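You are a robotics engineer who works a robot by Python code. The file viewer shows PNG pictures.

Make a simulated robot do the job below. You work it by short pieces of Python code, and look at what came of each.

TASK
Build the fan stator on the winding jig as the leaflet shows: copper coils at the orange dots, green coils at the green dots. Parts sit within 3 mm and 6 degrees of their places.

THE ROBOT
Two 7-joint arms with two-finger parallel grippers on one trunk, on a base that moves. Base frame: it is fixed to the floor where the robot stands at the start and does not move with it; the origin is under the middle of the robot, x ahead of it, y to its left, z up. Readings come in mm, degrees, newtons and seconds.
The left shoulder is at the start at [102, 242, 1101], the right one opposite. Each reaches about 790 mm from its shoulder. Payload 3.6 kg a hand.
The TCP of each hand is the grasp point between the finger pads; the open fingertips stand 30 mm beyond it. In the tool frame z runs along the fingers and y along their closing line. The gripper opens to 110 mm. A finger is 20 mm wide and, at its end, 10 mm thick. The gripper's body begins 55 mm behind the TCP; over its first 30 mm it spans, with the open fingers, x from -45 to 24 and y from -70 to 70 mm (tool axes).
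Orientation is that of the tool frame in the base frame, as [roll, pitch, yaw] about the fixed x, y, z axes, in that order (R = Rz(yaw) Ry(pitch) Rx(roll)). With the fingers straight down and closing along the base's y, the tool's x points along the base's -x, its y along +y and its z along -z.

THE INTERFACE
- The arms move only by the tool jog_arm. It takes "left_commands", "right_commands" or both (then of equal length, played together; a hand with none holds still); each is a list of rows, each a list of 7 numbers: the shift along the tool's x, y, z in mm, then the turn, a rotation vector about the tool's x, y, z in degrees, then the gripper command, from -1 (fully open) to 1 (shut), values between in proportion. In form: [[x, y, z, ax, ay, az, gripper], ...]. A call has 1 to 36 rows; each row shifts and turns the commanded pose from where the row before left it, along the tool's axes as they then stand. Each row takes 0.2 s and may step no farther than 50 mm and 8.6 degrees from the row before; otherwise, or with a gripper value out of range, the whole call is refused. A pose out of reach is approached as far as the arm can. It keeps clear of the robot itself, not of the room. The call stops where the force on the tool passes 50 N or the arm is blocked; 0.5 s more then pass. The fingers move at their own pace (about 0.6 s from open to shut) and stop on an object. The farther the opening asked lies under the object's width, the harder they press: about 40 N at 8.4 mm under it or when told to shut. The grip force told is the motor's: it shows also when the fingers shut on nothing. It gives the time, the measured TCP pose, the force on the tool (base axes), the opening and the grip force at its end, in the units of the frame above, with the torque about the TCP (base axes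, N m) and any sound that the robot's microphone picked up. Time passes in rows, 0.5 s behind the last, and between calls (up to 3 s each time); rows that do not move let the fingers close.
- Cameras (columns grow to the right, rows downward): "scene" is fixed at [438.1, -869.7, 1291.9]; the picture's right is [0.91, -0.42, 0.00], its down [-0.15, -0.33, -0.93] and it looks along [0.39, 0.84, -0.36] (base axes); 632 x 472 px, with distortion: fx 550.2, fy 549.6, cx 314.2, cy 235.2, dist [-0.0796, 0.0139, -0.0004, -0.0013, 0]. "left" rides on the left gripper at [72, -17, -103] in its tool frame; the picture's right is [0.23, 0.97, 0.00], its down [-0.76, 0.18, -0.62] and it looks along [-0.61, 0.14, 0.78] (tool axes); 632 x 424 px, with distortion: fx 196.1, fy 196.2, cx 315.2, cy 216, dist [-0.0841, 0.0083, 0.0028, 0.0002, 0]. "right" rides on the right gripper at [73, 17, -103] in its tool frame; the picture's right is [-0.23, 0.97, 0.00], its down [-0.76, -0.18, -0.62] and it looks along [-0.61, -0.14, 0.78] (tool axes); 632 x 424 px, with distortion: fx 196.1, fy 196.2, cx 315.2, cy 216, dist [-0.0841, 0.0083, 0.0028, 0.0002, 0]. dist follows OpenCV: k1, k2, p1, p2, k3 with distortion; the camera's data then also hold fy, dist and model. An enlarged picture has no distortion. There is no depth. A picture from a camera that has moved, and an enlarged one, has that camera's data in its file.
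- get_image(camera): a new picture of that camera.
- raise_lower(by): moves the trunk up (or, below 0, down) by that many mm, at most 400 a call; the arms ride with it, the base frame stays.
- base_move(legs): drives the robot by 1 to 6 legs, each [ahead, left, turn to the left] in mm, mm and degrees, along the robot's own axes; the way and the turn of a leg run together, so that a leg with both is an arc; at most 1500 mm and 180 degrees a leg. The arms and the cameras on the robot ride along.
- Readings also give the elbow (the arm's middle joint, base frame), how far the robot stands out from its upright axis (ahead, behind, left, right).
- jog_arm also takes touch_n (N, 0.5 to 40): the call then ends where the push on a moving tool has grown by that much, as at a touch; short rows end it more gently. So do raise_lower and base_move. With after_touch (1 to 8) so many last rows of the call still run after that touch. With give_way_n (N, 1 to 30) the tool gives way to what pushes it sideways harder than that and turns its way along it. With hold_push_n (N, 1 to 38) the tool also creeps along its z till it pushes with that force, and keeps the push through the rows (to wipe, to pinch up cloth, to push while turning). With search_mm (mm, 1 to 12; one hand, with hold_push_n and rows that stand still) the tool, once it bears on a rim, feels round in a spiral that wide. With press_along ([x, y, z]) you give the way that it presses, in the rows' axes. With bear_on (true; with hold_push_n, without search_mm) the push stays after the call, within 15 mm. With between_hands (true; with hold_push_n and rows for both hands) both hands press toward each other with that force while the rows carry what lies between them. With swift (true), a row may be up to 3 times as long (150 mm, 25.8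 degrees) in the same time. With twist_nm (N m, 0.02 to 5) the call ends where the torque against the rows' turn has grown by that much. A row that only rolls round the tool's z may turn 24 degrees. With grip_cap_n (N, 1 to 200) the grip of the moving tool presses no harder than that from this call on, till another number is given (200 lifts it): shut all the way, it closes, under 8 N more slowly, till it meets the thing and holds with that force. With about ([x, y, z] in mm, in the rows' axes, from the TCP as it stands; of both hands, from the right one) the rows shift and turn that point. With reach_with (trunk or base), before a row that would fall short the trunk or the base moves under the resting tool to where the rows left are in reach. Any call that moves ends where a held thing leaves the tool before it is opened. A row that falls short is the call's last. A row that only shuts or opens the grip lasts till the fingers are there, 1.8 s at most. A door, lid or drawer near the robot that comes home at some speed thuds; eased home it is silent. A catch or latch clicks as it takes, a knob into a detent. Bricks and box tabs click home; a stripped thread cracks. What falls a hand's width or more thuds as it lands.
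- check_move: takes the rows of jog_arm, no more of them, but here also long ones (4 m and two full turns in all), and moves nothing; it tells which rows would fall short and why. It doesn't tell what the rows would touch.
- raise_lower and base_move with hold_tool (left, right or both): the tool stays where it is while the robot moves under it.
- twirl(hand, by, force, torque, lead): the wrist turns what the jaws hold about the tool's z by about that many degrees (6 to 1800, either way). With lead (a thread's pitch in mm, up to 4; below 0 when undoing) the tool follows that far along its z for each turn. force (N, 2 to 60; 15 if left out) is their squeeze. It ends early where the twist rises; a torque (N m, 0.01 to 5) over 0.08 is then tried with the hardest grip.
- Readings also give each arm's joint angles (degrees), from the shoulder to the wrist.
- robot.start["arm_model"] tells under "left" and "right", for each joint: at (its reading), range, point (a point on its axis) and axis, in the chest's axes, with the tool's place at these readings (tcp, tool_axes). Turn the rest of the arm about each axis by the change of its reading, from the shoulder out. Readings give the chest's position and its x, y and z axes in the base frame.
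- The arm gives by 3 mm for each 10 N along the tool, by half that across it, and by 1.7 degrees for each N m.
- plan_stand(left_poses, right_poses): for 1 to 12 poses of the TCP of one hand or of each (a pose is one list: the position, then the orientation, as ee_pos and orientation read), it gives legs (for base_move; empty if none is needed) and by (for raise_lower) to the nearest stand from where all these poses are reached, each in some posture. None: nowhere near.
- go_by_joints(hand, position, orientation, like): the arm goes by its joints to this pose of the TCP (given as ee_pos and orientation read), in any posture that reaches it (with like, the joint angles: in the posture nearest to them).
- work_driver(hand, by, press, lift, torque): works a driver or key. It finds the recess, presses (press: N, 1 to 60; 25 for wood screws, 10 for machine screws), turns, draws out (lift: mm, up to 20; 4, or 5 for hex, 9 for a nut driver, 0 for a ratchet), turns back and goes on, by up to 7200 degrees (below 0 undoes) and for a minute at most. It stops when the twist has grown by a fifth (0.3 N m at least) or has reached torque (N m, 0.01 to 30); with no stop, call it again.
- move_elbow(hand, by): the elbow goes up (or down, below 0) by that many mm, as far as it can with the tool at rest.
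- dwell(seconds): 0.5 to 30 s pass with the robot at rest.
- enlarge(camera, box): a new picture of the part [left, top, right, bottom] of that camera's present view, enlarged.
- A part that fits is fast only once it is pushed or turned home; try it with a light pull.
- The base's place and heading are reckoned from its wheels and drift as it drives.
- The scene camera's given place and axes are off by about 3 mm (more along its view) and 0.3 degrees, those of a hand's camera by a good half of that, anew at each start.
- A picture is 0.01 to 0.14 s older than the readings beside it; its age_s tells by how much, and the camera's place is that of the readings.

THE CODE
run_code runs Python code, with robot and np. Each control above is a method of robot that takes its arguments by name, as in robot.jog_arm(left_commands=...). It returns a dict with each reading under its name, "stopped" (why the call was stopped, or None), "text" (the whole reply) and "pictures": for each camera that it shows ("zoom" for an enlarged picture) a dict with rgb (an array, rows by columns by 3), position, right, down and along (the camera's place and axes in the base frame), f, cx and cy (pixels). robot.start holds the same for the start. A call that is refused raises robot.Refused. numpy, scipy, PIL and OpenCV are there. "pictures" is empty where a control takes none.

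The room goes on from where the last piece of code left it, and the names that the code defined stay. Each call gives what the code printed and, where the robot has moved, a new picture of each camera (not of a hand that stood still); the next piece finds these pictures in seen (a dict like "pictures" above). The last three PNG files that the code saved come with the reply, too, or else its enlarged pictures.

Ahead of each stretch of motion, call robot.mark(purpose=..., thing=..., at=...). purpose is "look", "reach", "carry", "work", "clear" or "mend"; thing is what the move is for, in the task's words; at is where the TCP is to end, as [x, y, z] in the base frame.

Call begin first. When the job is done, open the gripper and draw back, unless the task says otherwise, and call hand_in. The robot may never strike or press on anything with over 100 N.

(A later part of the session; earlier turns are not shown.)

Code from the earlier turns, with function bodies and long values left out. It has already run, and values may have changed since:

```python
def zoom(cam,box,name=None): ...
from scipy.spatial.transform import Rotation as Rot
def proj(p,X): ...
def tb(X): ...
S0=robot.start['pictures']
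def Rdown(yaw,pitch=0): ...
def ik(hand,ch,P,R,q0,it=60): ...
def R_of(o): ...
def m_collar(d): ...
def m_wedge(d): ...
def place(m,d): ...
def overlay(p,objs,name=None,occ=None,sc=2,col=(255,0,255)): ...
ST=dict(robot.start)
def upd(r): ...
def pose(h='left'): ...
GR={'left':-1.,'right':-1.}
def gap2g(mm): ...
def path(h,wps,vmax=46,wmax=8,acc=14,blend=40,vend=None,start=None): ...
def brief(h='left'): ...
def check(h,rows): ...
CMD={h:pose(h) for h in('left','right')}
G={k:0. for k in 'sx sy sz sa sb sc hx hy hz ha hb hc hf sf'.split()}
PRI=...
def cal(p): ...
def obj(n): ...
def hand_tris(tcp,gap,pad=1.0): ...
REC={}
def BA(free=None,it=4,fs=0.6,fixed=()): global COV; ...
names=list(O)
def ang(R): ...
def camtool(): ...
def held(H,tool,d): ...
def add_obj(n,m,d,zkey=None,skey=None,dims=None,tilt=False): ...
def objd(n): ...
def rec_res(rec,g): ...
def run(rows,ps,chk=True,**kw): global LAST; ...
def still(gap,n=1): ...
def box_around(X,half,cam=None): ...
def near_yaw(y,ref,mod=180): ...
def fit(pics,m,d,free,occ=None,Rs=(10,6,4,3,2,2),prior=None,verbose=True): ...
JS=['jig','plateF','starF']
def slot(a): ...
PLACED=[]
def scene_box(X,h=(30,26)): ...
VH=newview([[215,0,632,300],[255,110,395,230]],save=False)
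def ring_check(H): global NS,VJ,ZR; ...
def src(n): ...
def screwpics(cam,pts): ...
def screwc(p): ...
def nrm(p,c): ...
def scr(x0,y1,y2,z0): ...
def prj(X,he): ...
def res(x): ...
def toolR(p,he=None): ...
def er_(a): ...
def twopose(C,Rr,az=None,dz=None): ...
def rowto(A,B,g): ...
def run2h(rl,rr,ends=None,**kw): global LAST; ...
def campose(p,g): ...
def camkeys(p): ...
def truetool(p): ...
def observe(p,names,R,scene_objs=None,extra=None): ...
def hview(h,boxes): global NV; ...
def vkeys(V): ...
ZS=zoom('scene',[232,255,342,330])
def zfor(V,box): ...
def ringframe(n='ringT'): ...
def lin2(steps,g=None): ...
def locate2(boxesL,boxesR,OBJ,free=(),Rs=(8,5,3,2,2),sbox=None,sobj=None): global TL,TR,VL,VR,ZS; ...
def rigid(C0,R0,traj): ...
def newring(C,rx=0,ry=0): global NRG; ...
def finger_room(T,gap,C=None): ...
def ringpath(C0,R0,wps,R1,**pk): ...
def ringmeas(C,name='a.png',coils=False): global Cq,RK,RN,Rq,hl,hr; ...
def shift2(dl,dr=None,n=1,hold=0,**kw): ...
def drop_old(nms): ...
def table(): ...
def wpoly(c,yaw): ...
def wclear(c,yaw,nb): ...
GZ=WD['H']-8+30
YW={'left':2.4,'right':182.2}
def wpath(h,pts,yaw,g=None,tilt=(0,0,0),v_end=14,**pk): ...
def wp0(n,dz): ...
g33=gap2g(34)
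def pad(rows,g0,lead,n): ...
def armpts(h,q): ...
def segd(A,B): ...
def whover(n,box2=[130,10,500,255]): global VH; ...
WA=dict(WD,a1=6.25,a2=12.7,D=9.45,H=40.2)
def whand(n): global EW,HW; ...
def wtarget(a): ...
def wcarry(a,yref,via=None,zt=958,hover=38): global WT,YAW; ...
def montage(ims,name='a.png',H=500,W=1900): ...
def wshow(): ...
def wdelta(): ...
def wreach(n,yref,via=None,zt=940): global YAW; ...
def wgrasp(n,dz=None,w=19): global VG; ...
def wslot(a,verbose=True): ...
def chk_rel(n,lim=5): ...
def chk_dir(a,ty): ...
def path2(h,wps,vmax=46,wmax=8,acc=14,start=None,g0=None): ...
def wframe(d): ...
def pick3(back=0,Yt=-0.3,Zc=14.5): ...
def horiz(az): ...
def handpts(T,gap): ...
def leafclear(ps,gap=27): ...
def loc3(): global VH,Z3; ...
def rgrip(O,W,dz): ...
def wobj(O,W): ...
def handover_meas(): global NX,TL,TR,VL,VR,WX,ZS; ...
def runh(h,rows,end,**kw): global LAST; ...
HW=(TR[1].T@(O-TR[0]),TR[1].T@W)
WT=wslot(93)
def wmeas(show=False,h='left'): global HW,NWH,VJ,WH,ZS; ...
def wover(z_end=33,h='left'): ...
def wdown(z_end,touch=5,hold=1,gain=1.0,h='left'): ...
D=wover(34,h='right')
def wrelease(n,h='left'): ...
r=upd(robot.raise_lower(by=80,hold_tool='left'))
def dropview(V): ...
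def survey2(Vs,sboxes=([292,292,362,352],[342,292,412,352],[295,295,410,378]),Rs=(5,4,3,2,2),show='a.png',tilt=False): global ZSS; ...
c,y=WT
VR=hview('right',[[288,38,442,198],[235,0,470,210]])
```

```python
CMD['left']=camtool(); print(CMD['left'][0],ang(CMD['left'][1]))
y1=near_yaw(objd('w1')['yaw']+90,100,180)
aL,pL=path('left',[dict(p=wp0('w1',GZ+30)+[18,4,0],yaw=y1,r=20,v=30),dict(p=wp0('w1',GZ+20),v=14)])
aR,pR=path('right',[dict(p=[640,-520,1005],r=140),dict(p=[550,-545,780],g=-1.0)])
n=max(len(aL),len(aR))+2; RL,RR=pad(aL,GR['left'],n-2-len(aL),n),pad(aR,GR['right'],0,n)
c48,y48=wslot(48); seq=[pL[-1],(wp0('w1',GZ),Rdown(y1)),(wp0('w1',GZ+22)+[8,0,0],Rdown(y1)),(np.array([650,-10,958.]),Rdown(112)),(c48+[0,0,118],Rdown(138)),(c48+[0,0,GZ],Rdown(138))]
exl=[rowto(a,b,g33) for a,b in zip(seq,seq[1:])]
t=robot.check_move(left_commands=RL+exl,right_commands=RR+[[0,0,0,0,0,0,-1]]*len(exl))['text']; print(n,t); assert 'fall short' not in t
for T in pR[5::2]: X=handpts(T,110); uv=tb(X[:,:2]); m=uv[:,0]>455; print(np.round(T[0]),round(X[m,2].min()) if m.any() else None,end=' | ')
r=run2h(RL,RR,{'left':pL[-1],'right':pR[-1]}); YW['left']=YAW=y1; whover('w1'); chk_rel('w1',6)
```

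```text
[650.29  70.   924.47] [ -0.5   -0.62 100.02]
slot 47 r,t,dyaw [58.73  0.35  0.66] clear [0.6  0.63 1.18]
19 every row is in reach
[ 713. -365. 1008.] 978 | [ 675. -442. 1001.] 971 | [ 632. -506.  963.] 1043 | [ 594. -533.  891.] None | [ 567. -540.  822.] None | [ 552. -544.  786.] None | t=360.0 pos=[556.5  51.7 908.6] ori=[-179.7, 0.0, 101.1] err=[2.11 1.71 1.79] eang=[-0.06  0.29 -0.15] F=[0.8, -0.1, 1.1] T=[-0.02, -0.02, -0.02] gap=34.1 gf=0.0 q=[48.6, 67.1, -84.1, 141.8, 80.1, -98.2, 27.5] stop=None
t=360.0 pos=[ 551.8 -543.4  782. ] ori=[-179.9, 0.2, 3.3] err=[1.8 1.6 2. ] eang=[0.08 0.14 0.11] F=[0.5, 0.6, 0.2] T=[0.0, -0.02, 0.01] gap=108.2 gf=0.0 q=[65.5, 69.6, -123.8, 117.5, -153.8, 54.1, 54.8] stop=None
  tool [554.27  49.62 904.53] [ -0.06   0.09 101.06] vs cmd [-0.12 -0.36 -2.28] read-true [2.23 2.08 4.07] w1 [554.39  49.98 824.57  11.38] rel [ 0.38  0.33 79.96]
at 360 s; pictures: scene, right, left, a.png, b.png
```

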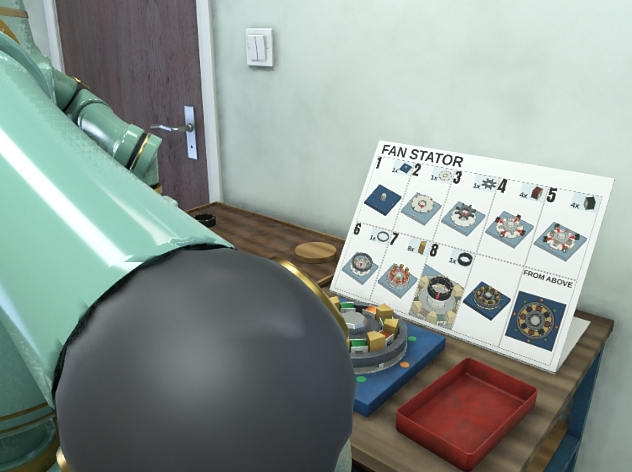

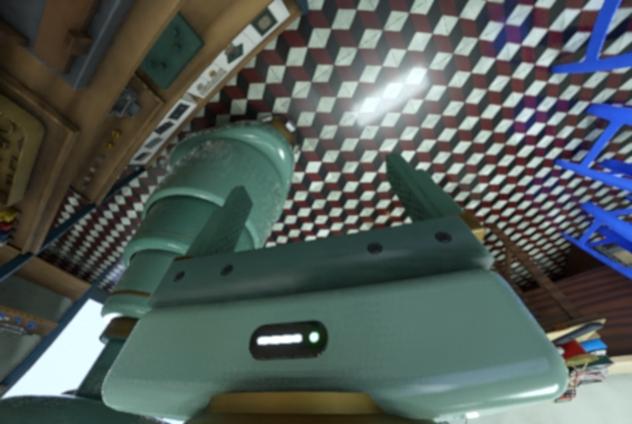

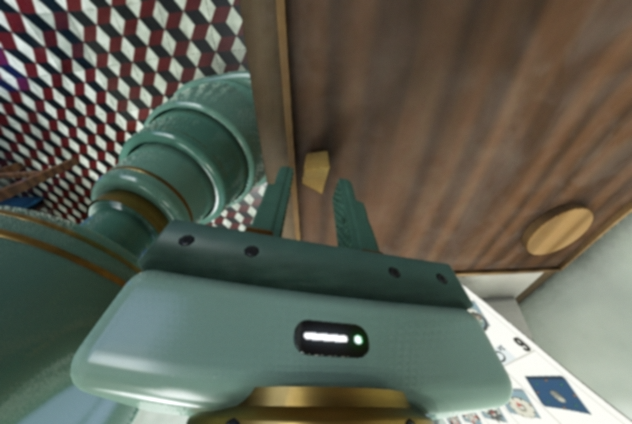

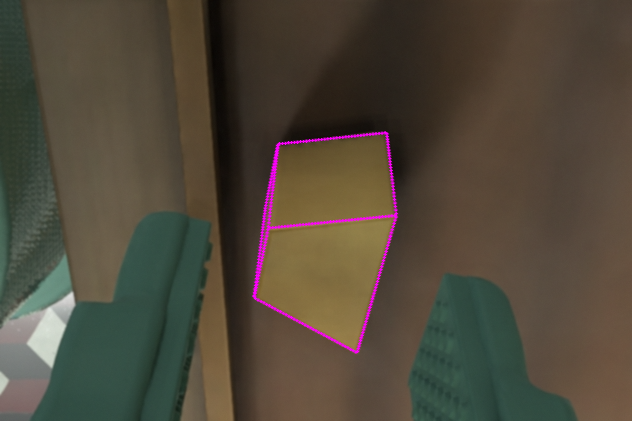

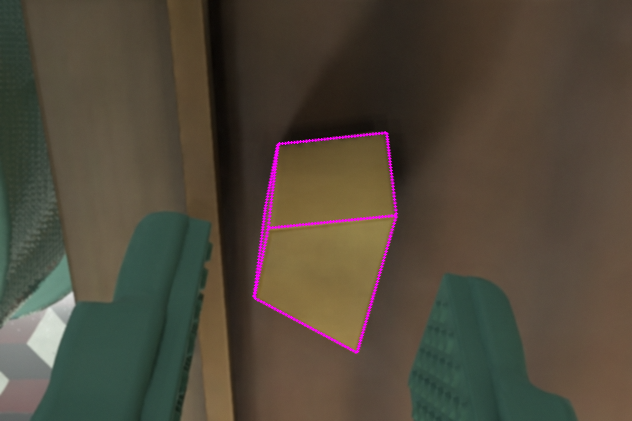

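```python
chest=(np.array(ST['chest position']),np.array(ST['chest axes']).T); sc=S0['scene']
print(ST['right_elbow'],proj(sc,ST['right_elbow']))
for p in ([550,-545,700],[550,-545,660],[520,-540,660],[500,-520,640],[560,-560,640]):
    q,e,_,el=ik('right',chest,np.array(p,float),CMD['right'][1],ST['right_joint angles'],it=12); d=np.linalg.norm(el-sc['position']); print(p,np.round(q),round(e),np.round(el),np.round(proj(sc,el)[0]),'r px',round(55/d*550))
wgrasp('w1'); chk_dir(48,138)
```

```text
[475.8, -723.1, 1188.4] [[227.67 367.74]]
[550, -545, 700] [  53.   59. -120.  100. -155.   44.   61.] 0 [ 495. -693. 1133.] [259. 430.] r px 124
[550, -545, 660] [  49.   53. -119.   90. -153.   38.   64.] 0 [ 502. -673. 1105.] [261. 444.] r px 109
[520, -540, 660] [  45.   55. -119.   94. -162.   40.   69.] 0 [ 489. -678. 1103.] [239. 464.] r px 110
[500, -520, 640] [  40.   51. -116.   91. -164.   41.   74.] 6 [ 483. -665. 1080.] [220. 484.] r px 101
[560, -560, 640] [  48.   50. -120.   82. -147.   32.   60.] 0 [ 506. -663. 1095.] [263. 445.] r px 103
t=362.8 pos=[556.9  50.9 892.5] ori=[-179.6, 0.0, 101.0] err=[2.51 0.92 5.69] eang=[-0.02  0.3  -0.06] F=[-1.4, 0.3, 1.2] T=[-0.01, 0.0, -0.02] gap=18.1 gf=34.8 q=[46.5, 66.1, -84.8, 139.2, 76.6, -95.8, 25.7] stop=None
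{'x': 554.06, 'y': 48.26, 'yaw': 10.4, '_n': 111, '_e': 0.26}
  in hand [-1.82 -0.09 63.22] [  0.03  -0.08 -90.75]
at 363 s; pictures: scene, left, a.png
```

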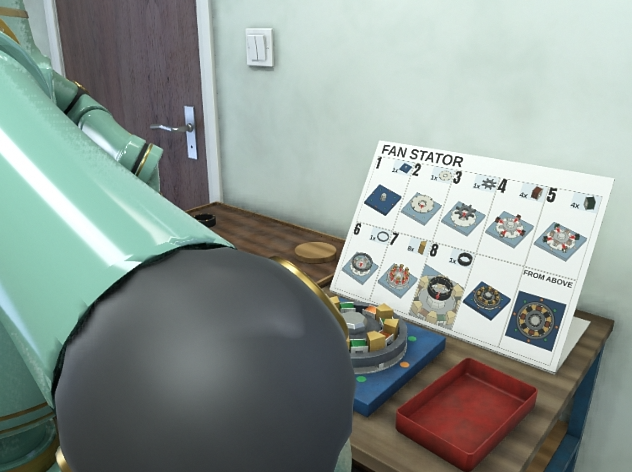

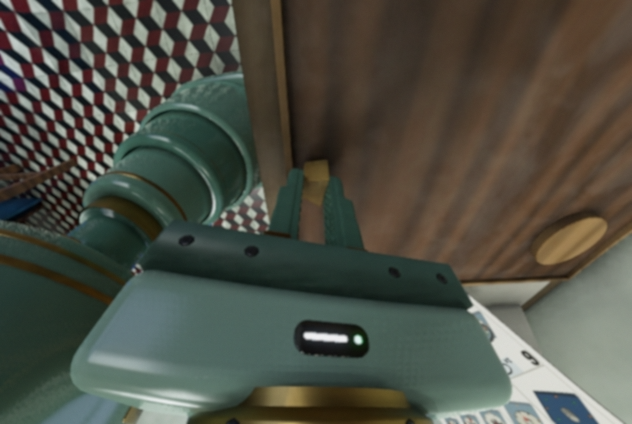

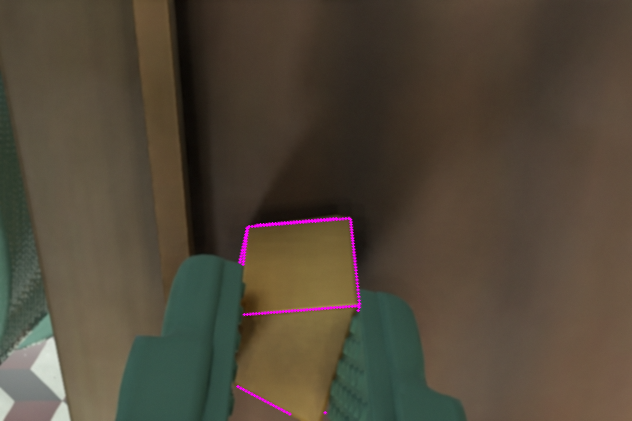

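```python
WT=wslot(48); c,y=WT; ty=y+90.4; off=Rdown(ty)@HW[0]; end=c+[0,0,38]-off; P,R=CMD['left']
aL,pL=wpath('left',[(P+[5,0,26],14),((660,-25,958),80),((end[0],end[1],960),14),(end,0)],ty,v_end=10)
aR,pR=path('right',[dict(p=[535,-540,645],v=20)])
n=max(len(aL),len(aR))+2; RL,RR=pad(aL,GR['left'],0,n),pad(aR,GR['right'],0,n)
t=robot.check_move(left_commands=RL,right_commands=RR)['text']; print(n,t,'leaf',leafclear(pL),[(round(np.hypot(p[0][0]-798,p[0][1]+246)),round(p[0][2]-63)) for p in pL]); assert 'fall short' not in t
robot.mark(purpose='carry',thing='wedge',at=[float(x) for x in c-off])
r=run2h(RL,RR,{'left':pL[-1],'right':pR[-1]}); YW['left']=YAW=ty; D=wmeas()
```

```text
slot 47 r,t,dyaw [58.73  0.35  0.66] clear [0.6  0.63 1.18]
15 every row is in reach leaf 97.63944295662345 [(382, 834), (371, 853), (337, 866), (296, 880), (253, 890), (210, 895), (167, 896), (125, 896), (90, 896), (69, 897), (60, 897), (59, 888), (59, 881)]
t=365.9 pos=[ 838.4 -198.3  948.1] ori=[179.9, -0.1, 138.1] err=[1.94 3.18 3.92] eang=[0.14 0.01 0.17] F=[-0.3, 0.5, -0.4] T=[0.0, 0.01, 0.0] gap=18.1 gf=35.5 q=[73.8, 2.1, -78.6, 61.1, 100.9, -107.7, 49.4] stop=None
t=365.9 pos=[ 539.7 -538.7  647. ] ori=[-179.9, 0.2, 3.3] err=[4.7 1.3 2. ] eang=[0.08 0.14 0.11] F=[-0.2, 0.0, 0.2] T=[0.0, 0.01, 0.01] gap=108.2 gf=0.1 q=[46.9, 51.2, -120.3, 88.6, -156.4, 37.0, 67.8] stop=None
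  tool [ 837.5  -198.74  944.85] [  0.16  -0.24 138.18] vs cmd [1.04 2.74 0.67]
  wedge-target xyz [ 1.91  2.22 37.5 ] r,t [2.93 0.09] dyaw 0.52 lean r,t [-0.29  0.03] | in hand [-2.74 -0.22 64.39] res [0.36, 0.38, 0.45, 0.5]
at 366 s; pictures: scene, right, left, a.png
```

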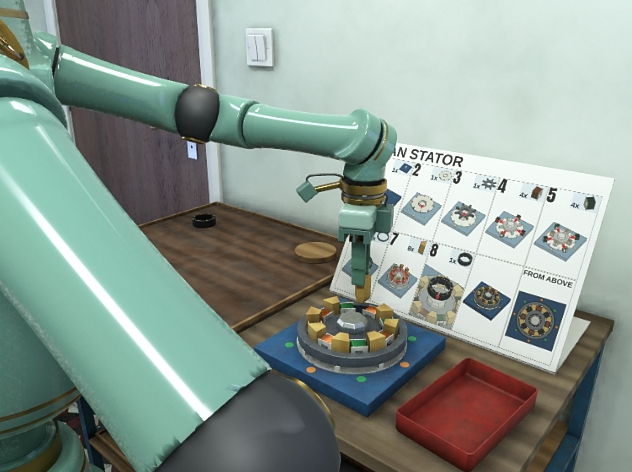

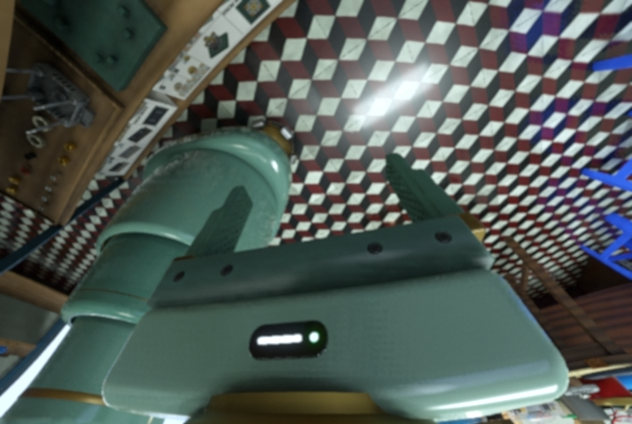

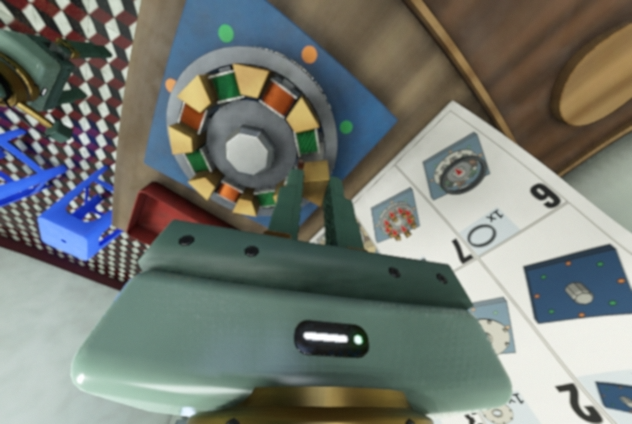

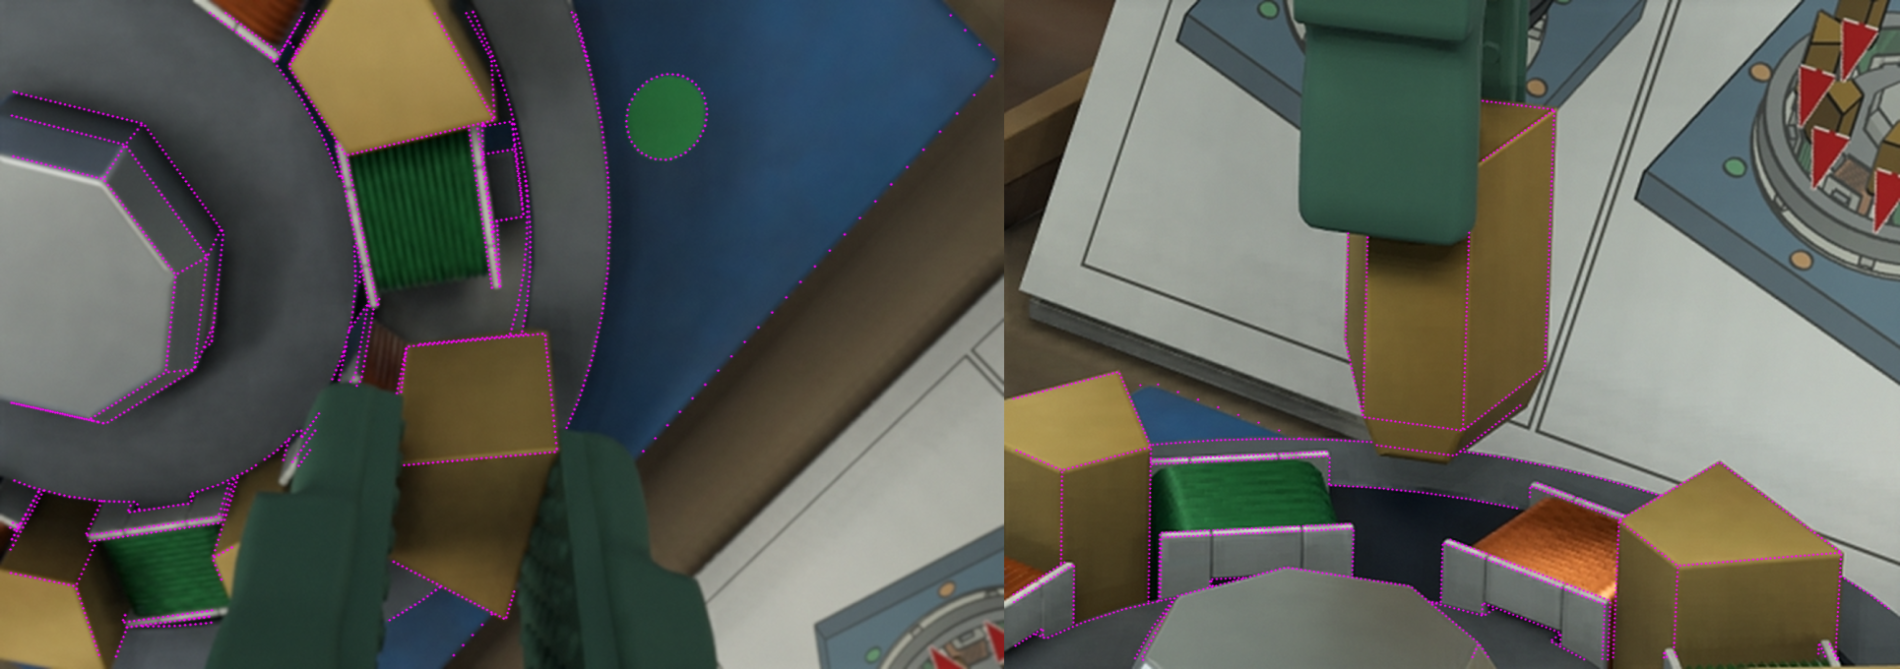

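```python
D=wover(33.5)
if np.hypot(*D[:2])<2.0: r=wdown(-0.5,hold=2); wmeas()
```

```text
t=367.0 pos=[ 836.4 -200.3  942.2] ori=[-179.9, 0.0, 138.0] err=[0.76 0.62 1.35] eang=[-0.24  0.3  -0.18] F=[0.5, 0.0, 0.0] T=[0.01, -0.01, 0.01] gap=18.1 gf=35.3 q=[73.3, 1.6, -78.8, 60.8, 100.2, -107.2, 49.3] stop=None
  tool [ 835.35 -201.94  939.76] [  0.14  -0.14 138.16] vs cmd [-0.28 -1.02 -1.08]
  wedge-target xyz [-0.18 -1.25 32.15] r,t [-1.05 -0.71] dyaw -0.28 lean r,t [0.18 0.27] | in hand [-3.03 -0.3  64.66] res [0.81, 0.2, 0.57, 0.58]
t=370.1 pos=[ 834.8 -199.8  911.4] ori=[179.9, -0.2, 138.1] err=[-0.75  0.95  4.28] eang=[ 0.07  0.22 -0.06] F=[1.8, -0.2, 1.5] T=[-0.02, -0.05, 0.0] gap=18.1 gf=35.4 q=[70.2, 0.8, -79.3, 57.9, 95.8, -102.8, 45.8] stop=None
  tool [ 833.93 -200.8   908.01] [  0.16  -0.19 138.06] vs cmd [-1.62 -0.05  0.89]
  wedge-target xyz [-0.83  0.93  0.54] r,t [0.12 1.24] dyaw 0.66 lean r,t [-1.96  0.09] | in hand [-2.88  0.94 64.52] res [0.28, 0.51, 0.32, 0.46]
at 370 s; pictures: scene, left, a.png
```

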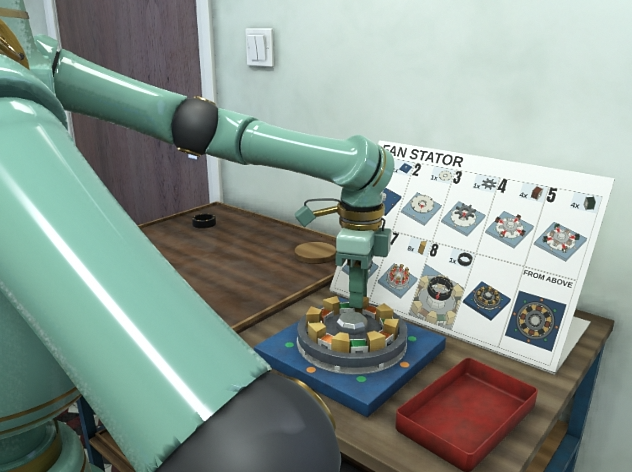

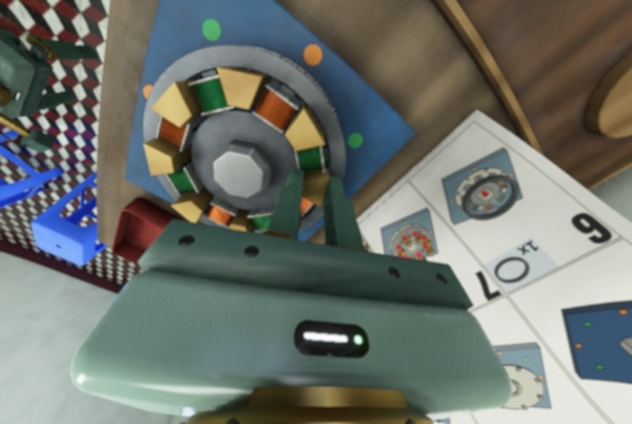

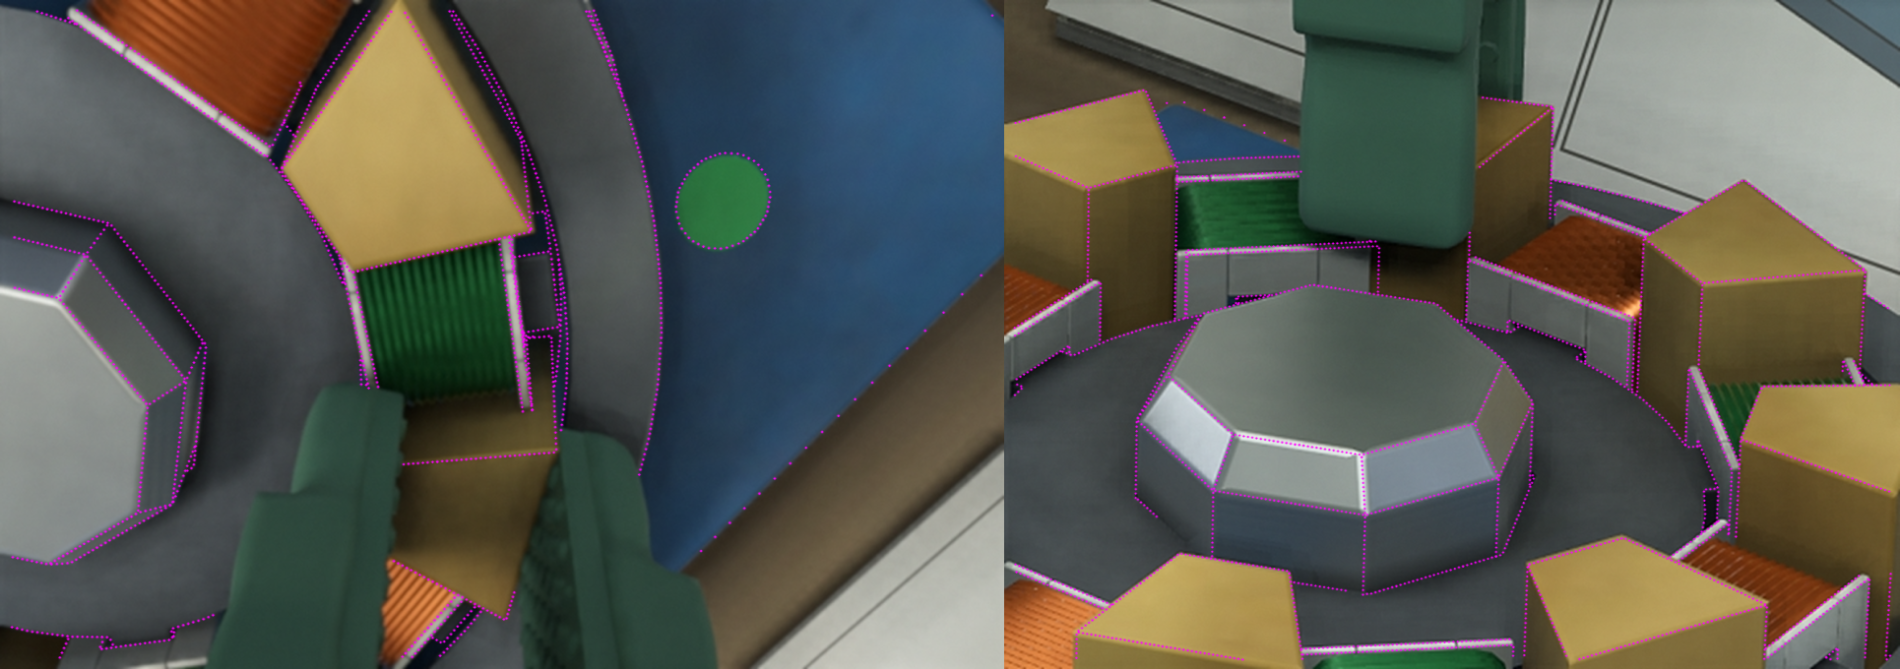

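```python
montage([zoom('scene',b)['rgb'] for b in ([405,240,475,332],[458,275,520,325],[500,285,572,355])],'c.png',H=620)
wrelease('w1')
d=objd('collar'); print(d); CZ=38.0; yc=near_yaw(d['yaw'],114,45); g72=gap2g(74)
robot.mark(purpose='reach',thing='collar',at=[float(x) for x in wp0('collar',CZ)])
rows,ps=wpath('left',[((755,-20,940),130),(wp0('collar',105),30),(wp0('collar',CZ+26),0)],yc,g=g72)
print(check('left',rows+[[0,0,26,0,0,0,g72]]),leafclear(ps)); run(rows+[[0,0,0,0,0,0,g72]]*2,ps); YW['left']=YAW=yc
def chover():
    global VH
    d=objd('collar'); VH=hview('left',[box_around([d['x'],d['y'],d['z']+12],(62,48)),[130,10,500,255]])
    for R_ in (24,16,10,6):
        observe(VH[0],['collar'],R_); BA(free=vkeys(VH),fs=R_/4,it=2)
    for R_ in (4,3,2):
        observe(VH[0],['collar'],R_); BA(free=vkeys(VH)|{'collar.x','collar.y','collar.yaw'},it=2)
    P,R=truetool(VH[0]); d=objd('collar'); print('  tool',P,ang(R),'vs cmd',P-CMD['left'][0],'read-true',pose()[0]-P,np.round([d['x'],d['y'],d['z'],d['yaw']],2),'rel',R.T@(np.array([d['x'],d['y'],d['z']])-P)); CMD['left']=(P,R)
    montage([overlay(cal(VH[0]),[obj('collar')],sc=2),np.clip(np.asarray(VH[0]['rgb'])*1.8,0,255)],H=700)
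chover()
```

```text
t=371.9 pos=[ 836.6 -199.3  937.2] ori=[179.9, -0.1, 138.1] err=[2.67 1.5  3.19] eang=[-0.02  0.2   0.04] F=[0.0, 1.2, 0.5] T=[-0.01, 0.02, 0.01] gap=26.6 gf=0.0 q=[72.5, 2.0, -78.7, 61.1, 99.1, -106.5, 49.0] stop=None
{'Ro': 28.754301076966463, 'Rv': 23.676584815017968, 'H': 18.001431609472938, 'x': 741.3136325999296, 'y': 404.53298499891736, 'z': 824.5737360943875, 'yaw': 24.310417193945394}
every row is in reach 92.06379674877071
t=376.2 pos=[744.2 404.7 894.6] ori=[-179.7, -0.3, 114.2] err=[2.89 0.17 6.03] eang=[ 0.15  0.4  -0.11] F=[0.2, -0.2, -0.4] T=[-0.03, -0.02, 0.0] gap=73.7 gf=0.1 q=[52.0, 66.5, -60.6, 58.4, 106.9, -86.5, -51.9] stop=None
  tool [742.8  402.63 889.96] [  0.13  -0.01 114.44] vs cmd [ 1.49 -1.91  1.38] read-true [1.4  2.07 4.64] [741.31 404.53 824.57  24.34] rel [ 2.23 -0.64 65.39]
at 376 s; pictures: scene, left, c.png, a.png
```

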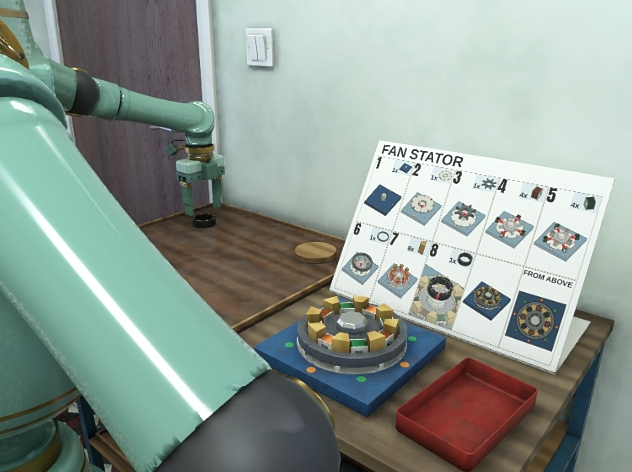

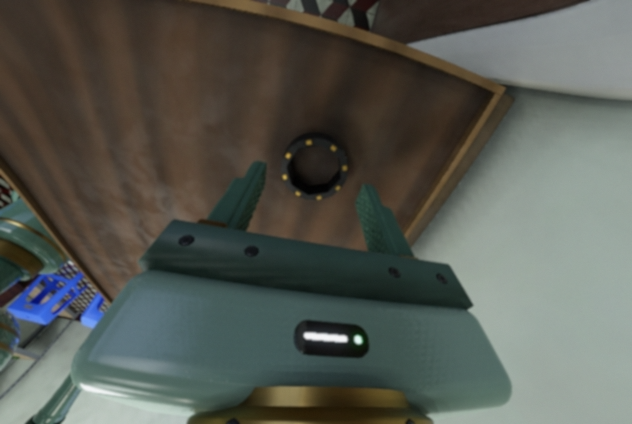

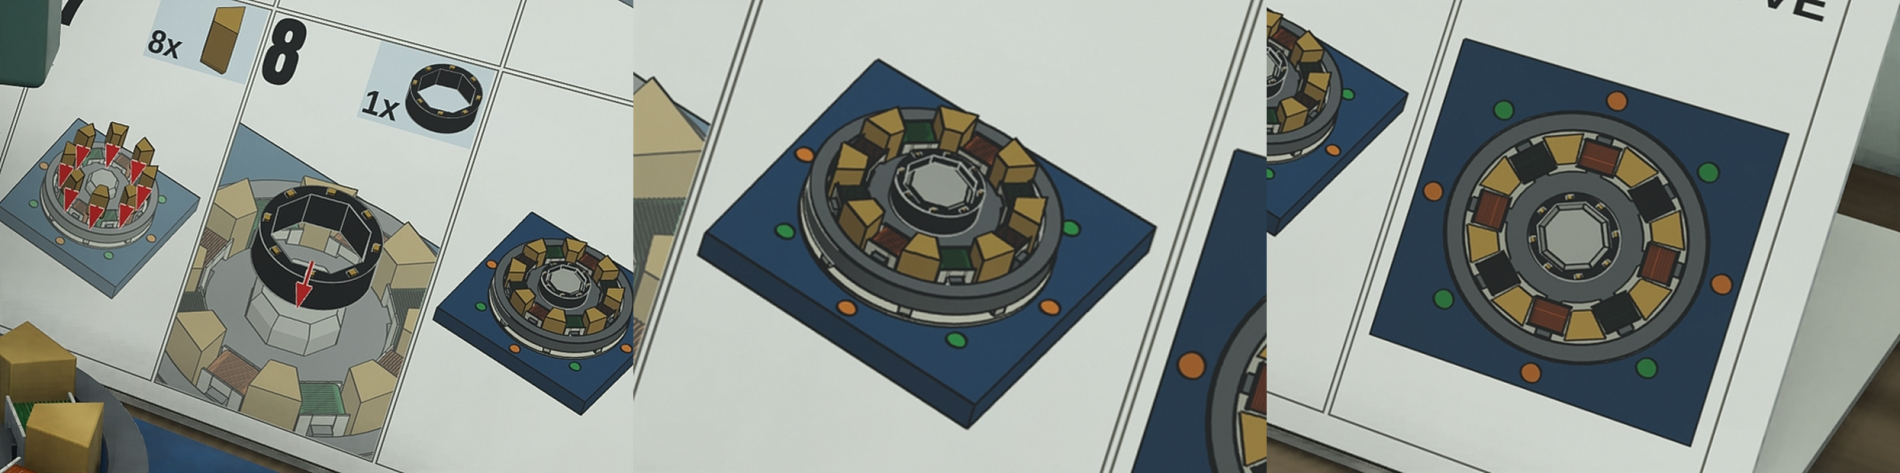

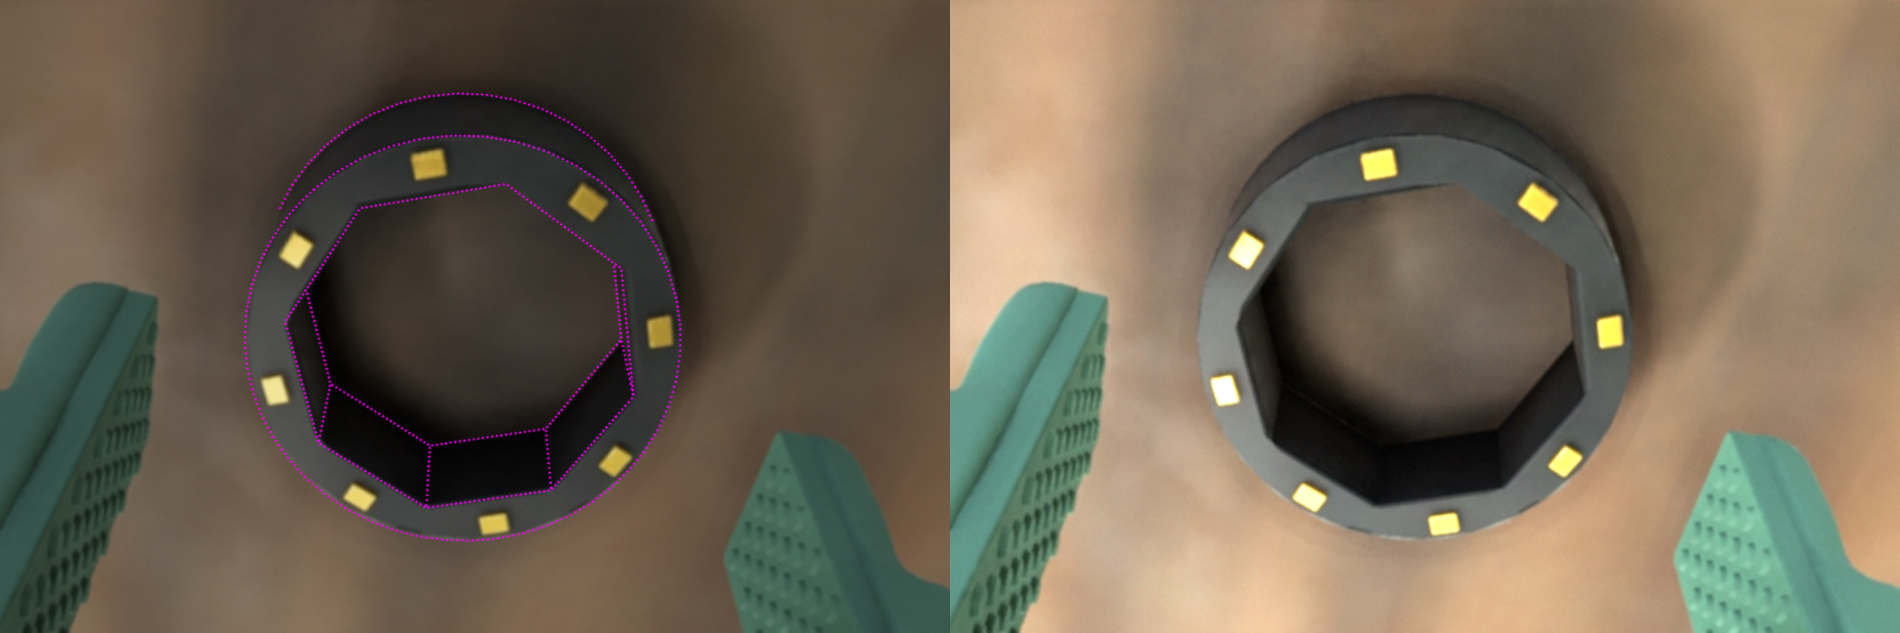

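```python
d=objd('collar'); P,R=CMD['left']; tgt=wp0('collar',CZ-0.7); D=tgt-P; g=GR['left']
rows=[[*(R.T@[D[0]*f,D[1]*f,D[2]*fz]),0,0,0,g] for f,fz in((.45,.12),(.45,.24),(.1,.28),(0,.22),(0,.14))]+still(64)+still(56)+still(46,2)
run(rows,[(tgt,R)],chk=False); names.remove('collar')
VG=hview('left',[[255,110,380,225]]); T=truetool(VG[0]); oc=hand_tris(T,ST['left_finger_gap'])
EC=fit([cal(VG[0])],m_collar,dict(d,x=T[0][0],y=T[0][1],z=T[0][2]-CZ),['x','y','z','yaw'],occ=oc,Rs=(16,10,6,3,2,2))
HC=(T[1].T@(np.array([EC['x'],EC['y'],EC['z']])-T[0]),T[1].T@R_of([0,0,EC['yaw']])); print(HC[0],np.degrees(Rot.from_matrix(Rdown(0)@HC[1]).as_euler('xyz')),T[0]-tgt)
overlay(cal(VG[0]),[(m_collar,EC)],'a.png',occ=hand_tris(T,ST['left_finger_gap'],0),sc=2);
```

```text
t=379.0 pos=[742.8 407.1 866. ] ori=[-179.6, -0.3, 114.2] err=[1.49 2.57 4.13] eang=[-0.02  0.5  -0.24] F=[0.0, 0.0, 0.1] T=[-0.02, 0.01, -0.01] gap=56.9 gf=36.9 q=[50.1, 63.4, -60.4, 53.0, 105.4, -82.9, -56.1] stop=None
{'x': 740.08, 'y': 405.46, 'z': 826.87, 'yaw': 24.13, '_n': 382, '_e': 0.2}
[-1.51 -0.3  37.41] [ -0.12  -0.04 -90.23] [-1.53  2.37  2.41]
at 379 s; pictures: scene, left, a.png
```

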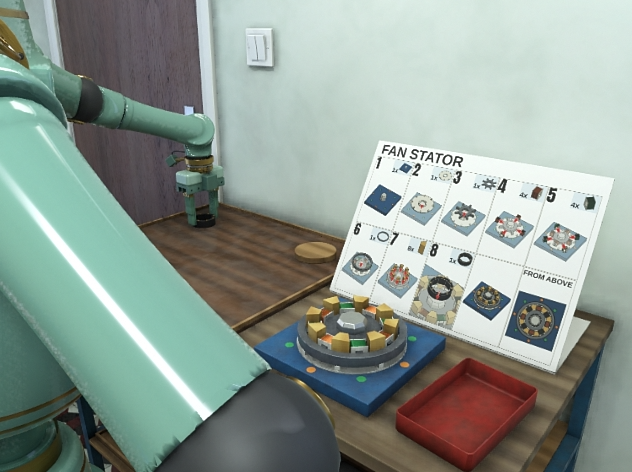

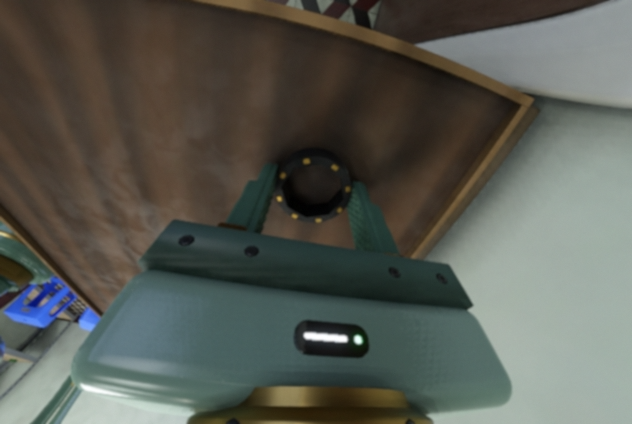

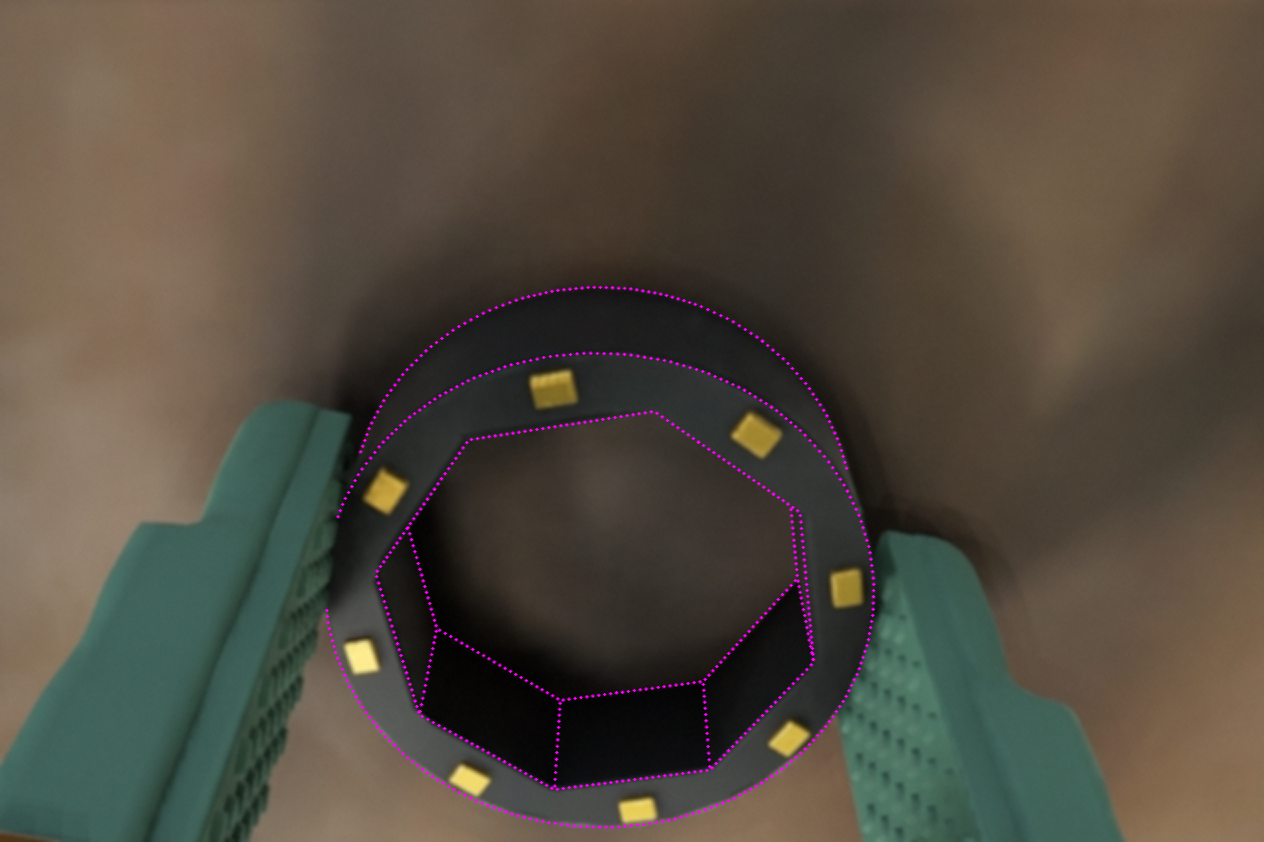

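```python
j=objd('jig'); print(objd(JS[2])); CT=np.array([j['x'],j['y'],slot(24)[0][2]+22.4]); ty=j['yaw']+90.25; off=Rdown(ty)@HC[0]; P,R=CMD['left']
end=np.array([j['x'],j['y'],j['z']+j['H']+8.5])-off
robot.mark(purpose='carry',thing='collar',at=[float(x) for x in CT-off])
rows,ps=wpath('left',[((P[0],P[1],935),30),((755,-20,942),130),((end[0],end[1],944),12),(end,0)],ty,v_end=8); print(leafclear(ps,57))
run(rows+[[0,0,0,0,0,0,GR['left']]]*2,ps); YW['left']=YAW=ty
CD={k:objd('collar')[k] for k in('Ro','Rv','H')}; NC=0
def cmeas():
    global VJ,CH,NC,ZS,HC
    VJ=hview('left',[[250,100,385,230],[130,0,520,262],[215,55,425,240]]); gap=ST['left_finger_gap']
    for R_ in (12,7,4):
        ex=place(m_collar,held(HC,truetool(VJ[0]),CD))[1]
        for p in (VJ[1:2] if R_>8 else VJ[1:]): observe(p,JS+PLACED,R_,extra=ex)
        BA(free=vkeys(VJ),fs=max(.6,R_/4),it=2)
    T=truetool(VJ[0]); e=held(HC,T,CD); NC+=1; CH='ch%d'%NC; add_obj(CH,m_collar,e,dims=dict(CD),tilt=True)
    for k,s in(('x',2),('y',2),('z',1.5),('yaw',1),('rx',.7),('ry',.7)): PRI[CH+'.'+k]=(e[k],s)
    ZS=zoom('scene',scene_box([e['x'],e['y'],e['z']+4],(34,27))); ZS['gap']=gap
    for R_ in (8,5,3,2,2):
        ZS['tcp']=truetool(VJ[0])
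        for p in VJ: observe(p,JS+PLACED+[CH],R_ if p is VJ[0] else min(R_,3))
        observe(ZS,[CH],R_,scene_objs=JS+PLACED)
        BA(free=vkeys(VJ)|{CH+'.'+k for k in('x','y','z','yaw','rx','ry')},fs=max(.6,R_/4),it=2)
    T=truetool(VJ[0]); e=objd(CH); X=np.array([e['x'],e['y'],e['z']]); D=X-CT
    print('  tool',T[0],ang(T[1]),'vs cmd',T[0]-CMD['left'][0]); CMD['left']=T; HC=(T[1].T@(X-T[0]),T[1].T@R_of([e['rx'],e['ry'],e['yaw']]))
    print('  collar-target',D,'dyaw %.2f'%near_yaw(e['yaw']-G['jig.yaw'],0,45),'tilt',np.round([e['rx'],e['ry']],2),'in hand',HC[0],'res',[round(float(np.median(np.abs(rec_res(r,G)))),2) for r in REC.values() if r[1]==CH])
    ob=[obj(k) for k in JS+PLACED+[CH]]; oc=hand_tris(T,gap,0); montage([overlay(cal(p),ob,occ=oc,sc=2) for p in (VJ[0],ZS)],H=760); return D
D=cmeas()
```

```text
{'Rh': 43.16845491200544, 'Rv': 23.648271495154155, 'Rt': 68.93027563141872, 'w': 4.869398411810594, 'H': 15.373657002397856, 'x': 798.3134118870075, 'y': -245.67867528919467, 'z': 850.2523545944628, 'yaw': -19.77890574902866}
96.47547984562321
t=383.7 pos=[ 797.9 -239.7  929.5] ori=[-179.4, -0.1, 114.4] err=[0.41 4.67 1.73] eang=[-0.16  0.59 -0.22] F=[0.6, -0.4, 0.7] T=[0.01, -0.02, 0.0] gap=56.9 gf=37.4 q=[71.4, -1.4, -81.8, 65.2, 99.3, -106.4, 33.2] stop=None
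  tool [ 795.08 -241.7   926.93] [ -0.09   0.18 114.39] vs cmd [-2.41  2.67 -0.83]
  collar-target [-3.16  3.57 24.25] dyaw -0.28 tilt [-0.01  0.69] in hand [-0.39 -0.46 37.33] res [0.68, 0.49, 0.63, 0.85]
at 384 s; pictures: scene, left, a.png
```

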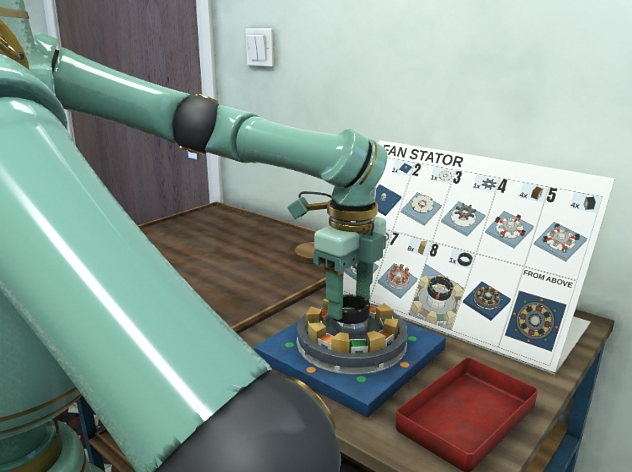

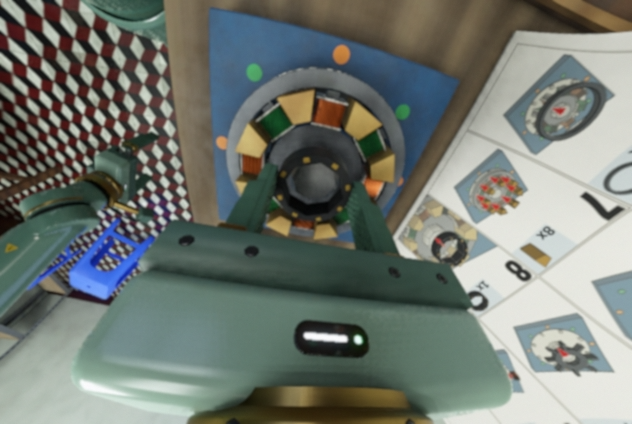

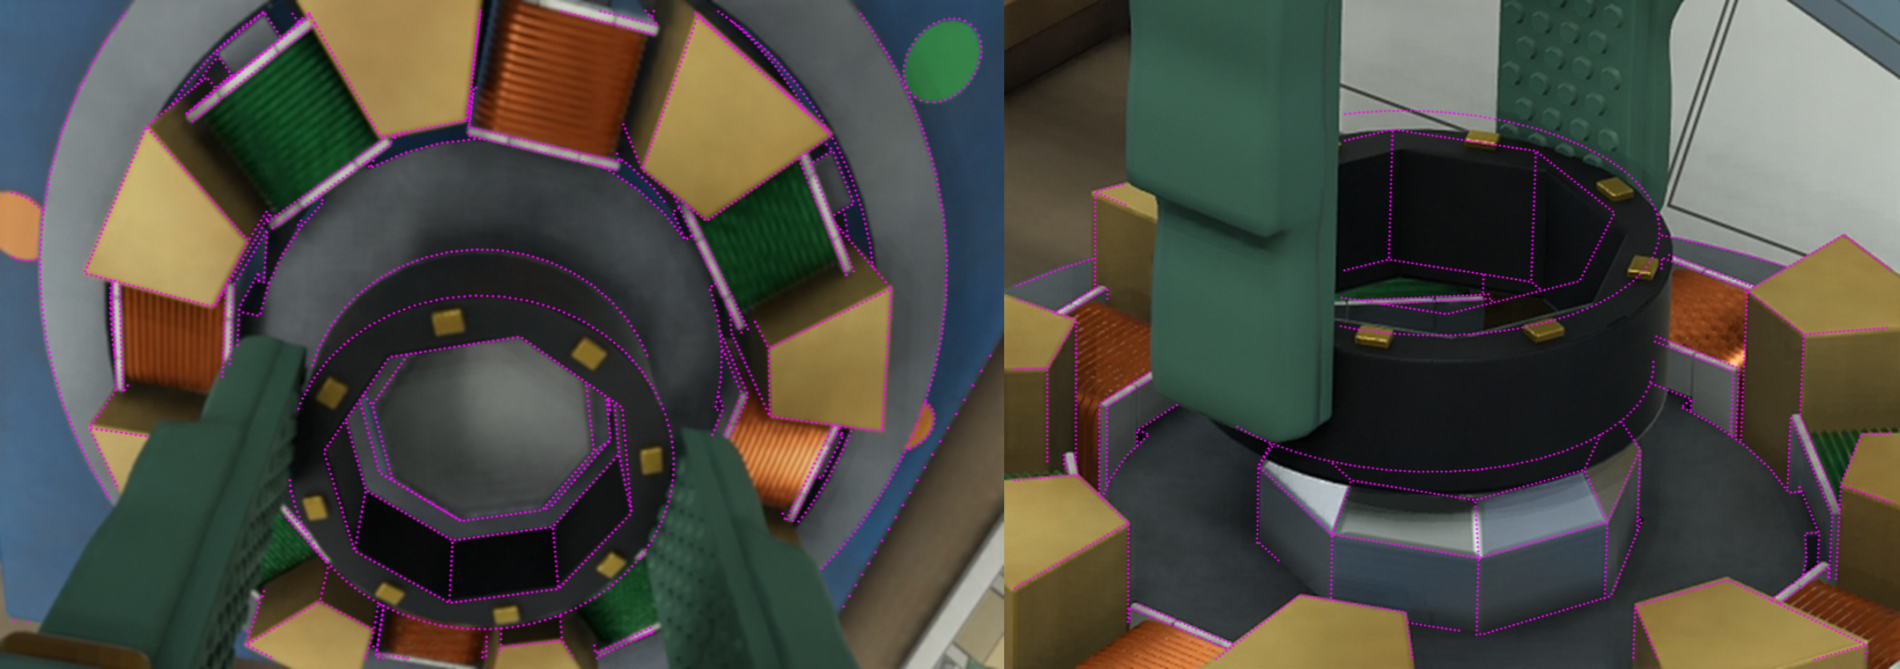

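```python
T=CMD['left']; gap=ST['left_finger_gap']; oc=np.concatenate([hand_tris(T,gap)]+[place(*obj(k))[1] for k in JS+PLACED])
e0=held((np.array([-2.2,0,39.5]),HC[1]),T,CD)
e=fit([cal(VJ[0]),cal(ZS)],m_collar,e0,['x','y','z','yaw','rx','ry','Ro','Rv','H'],occ=oc,Rs=(12,9,6,4,2,2))
X=np.array([e['x'],e['y'],e['z']]); print(X-CT,T[1].T@(X-T[0]))
montage([overlay(cal(p),[(m_collar,e)],occ=oc,sc=2) for p in (VJ[0],ZS)],H=760)
```

```text
{'x': 795.58, 'y': -243.45, 'z': 887.22, 'yaw': 24.13, 'rx': -0.08, 'ry': 0.4, 'Ro': 29.09, 'Rv': 23.91, 'H': 17.92, '_n': 666, '_e': 0.21}
[-2.27  2.42 21.86] [-1.79 -0.12 39.72]
at 384 s; pictures: a.png
```

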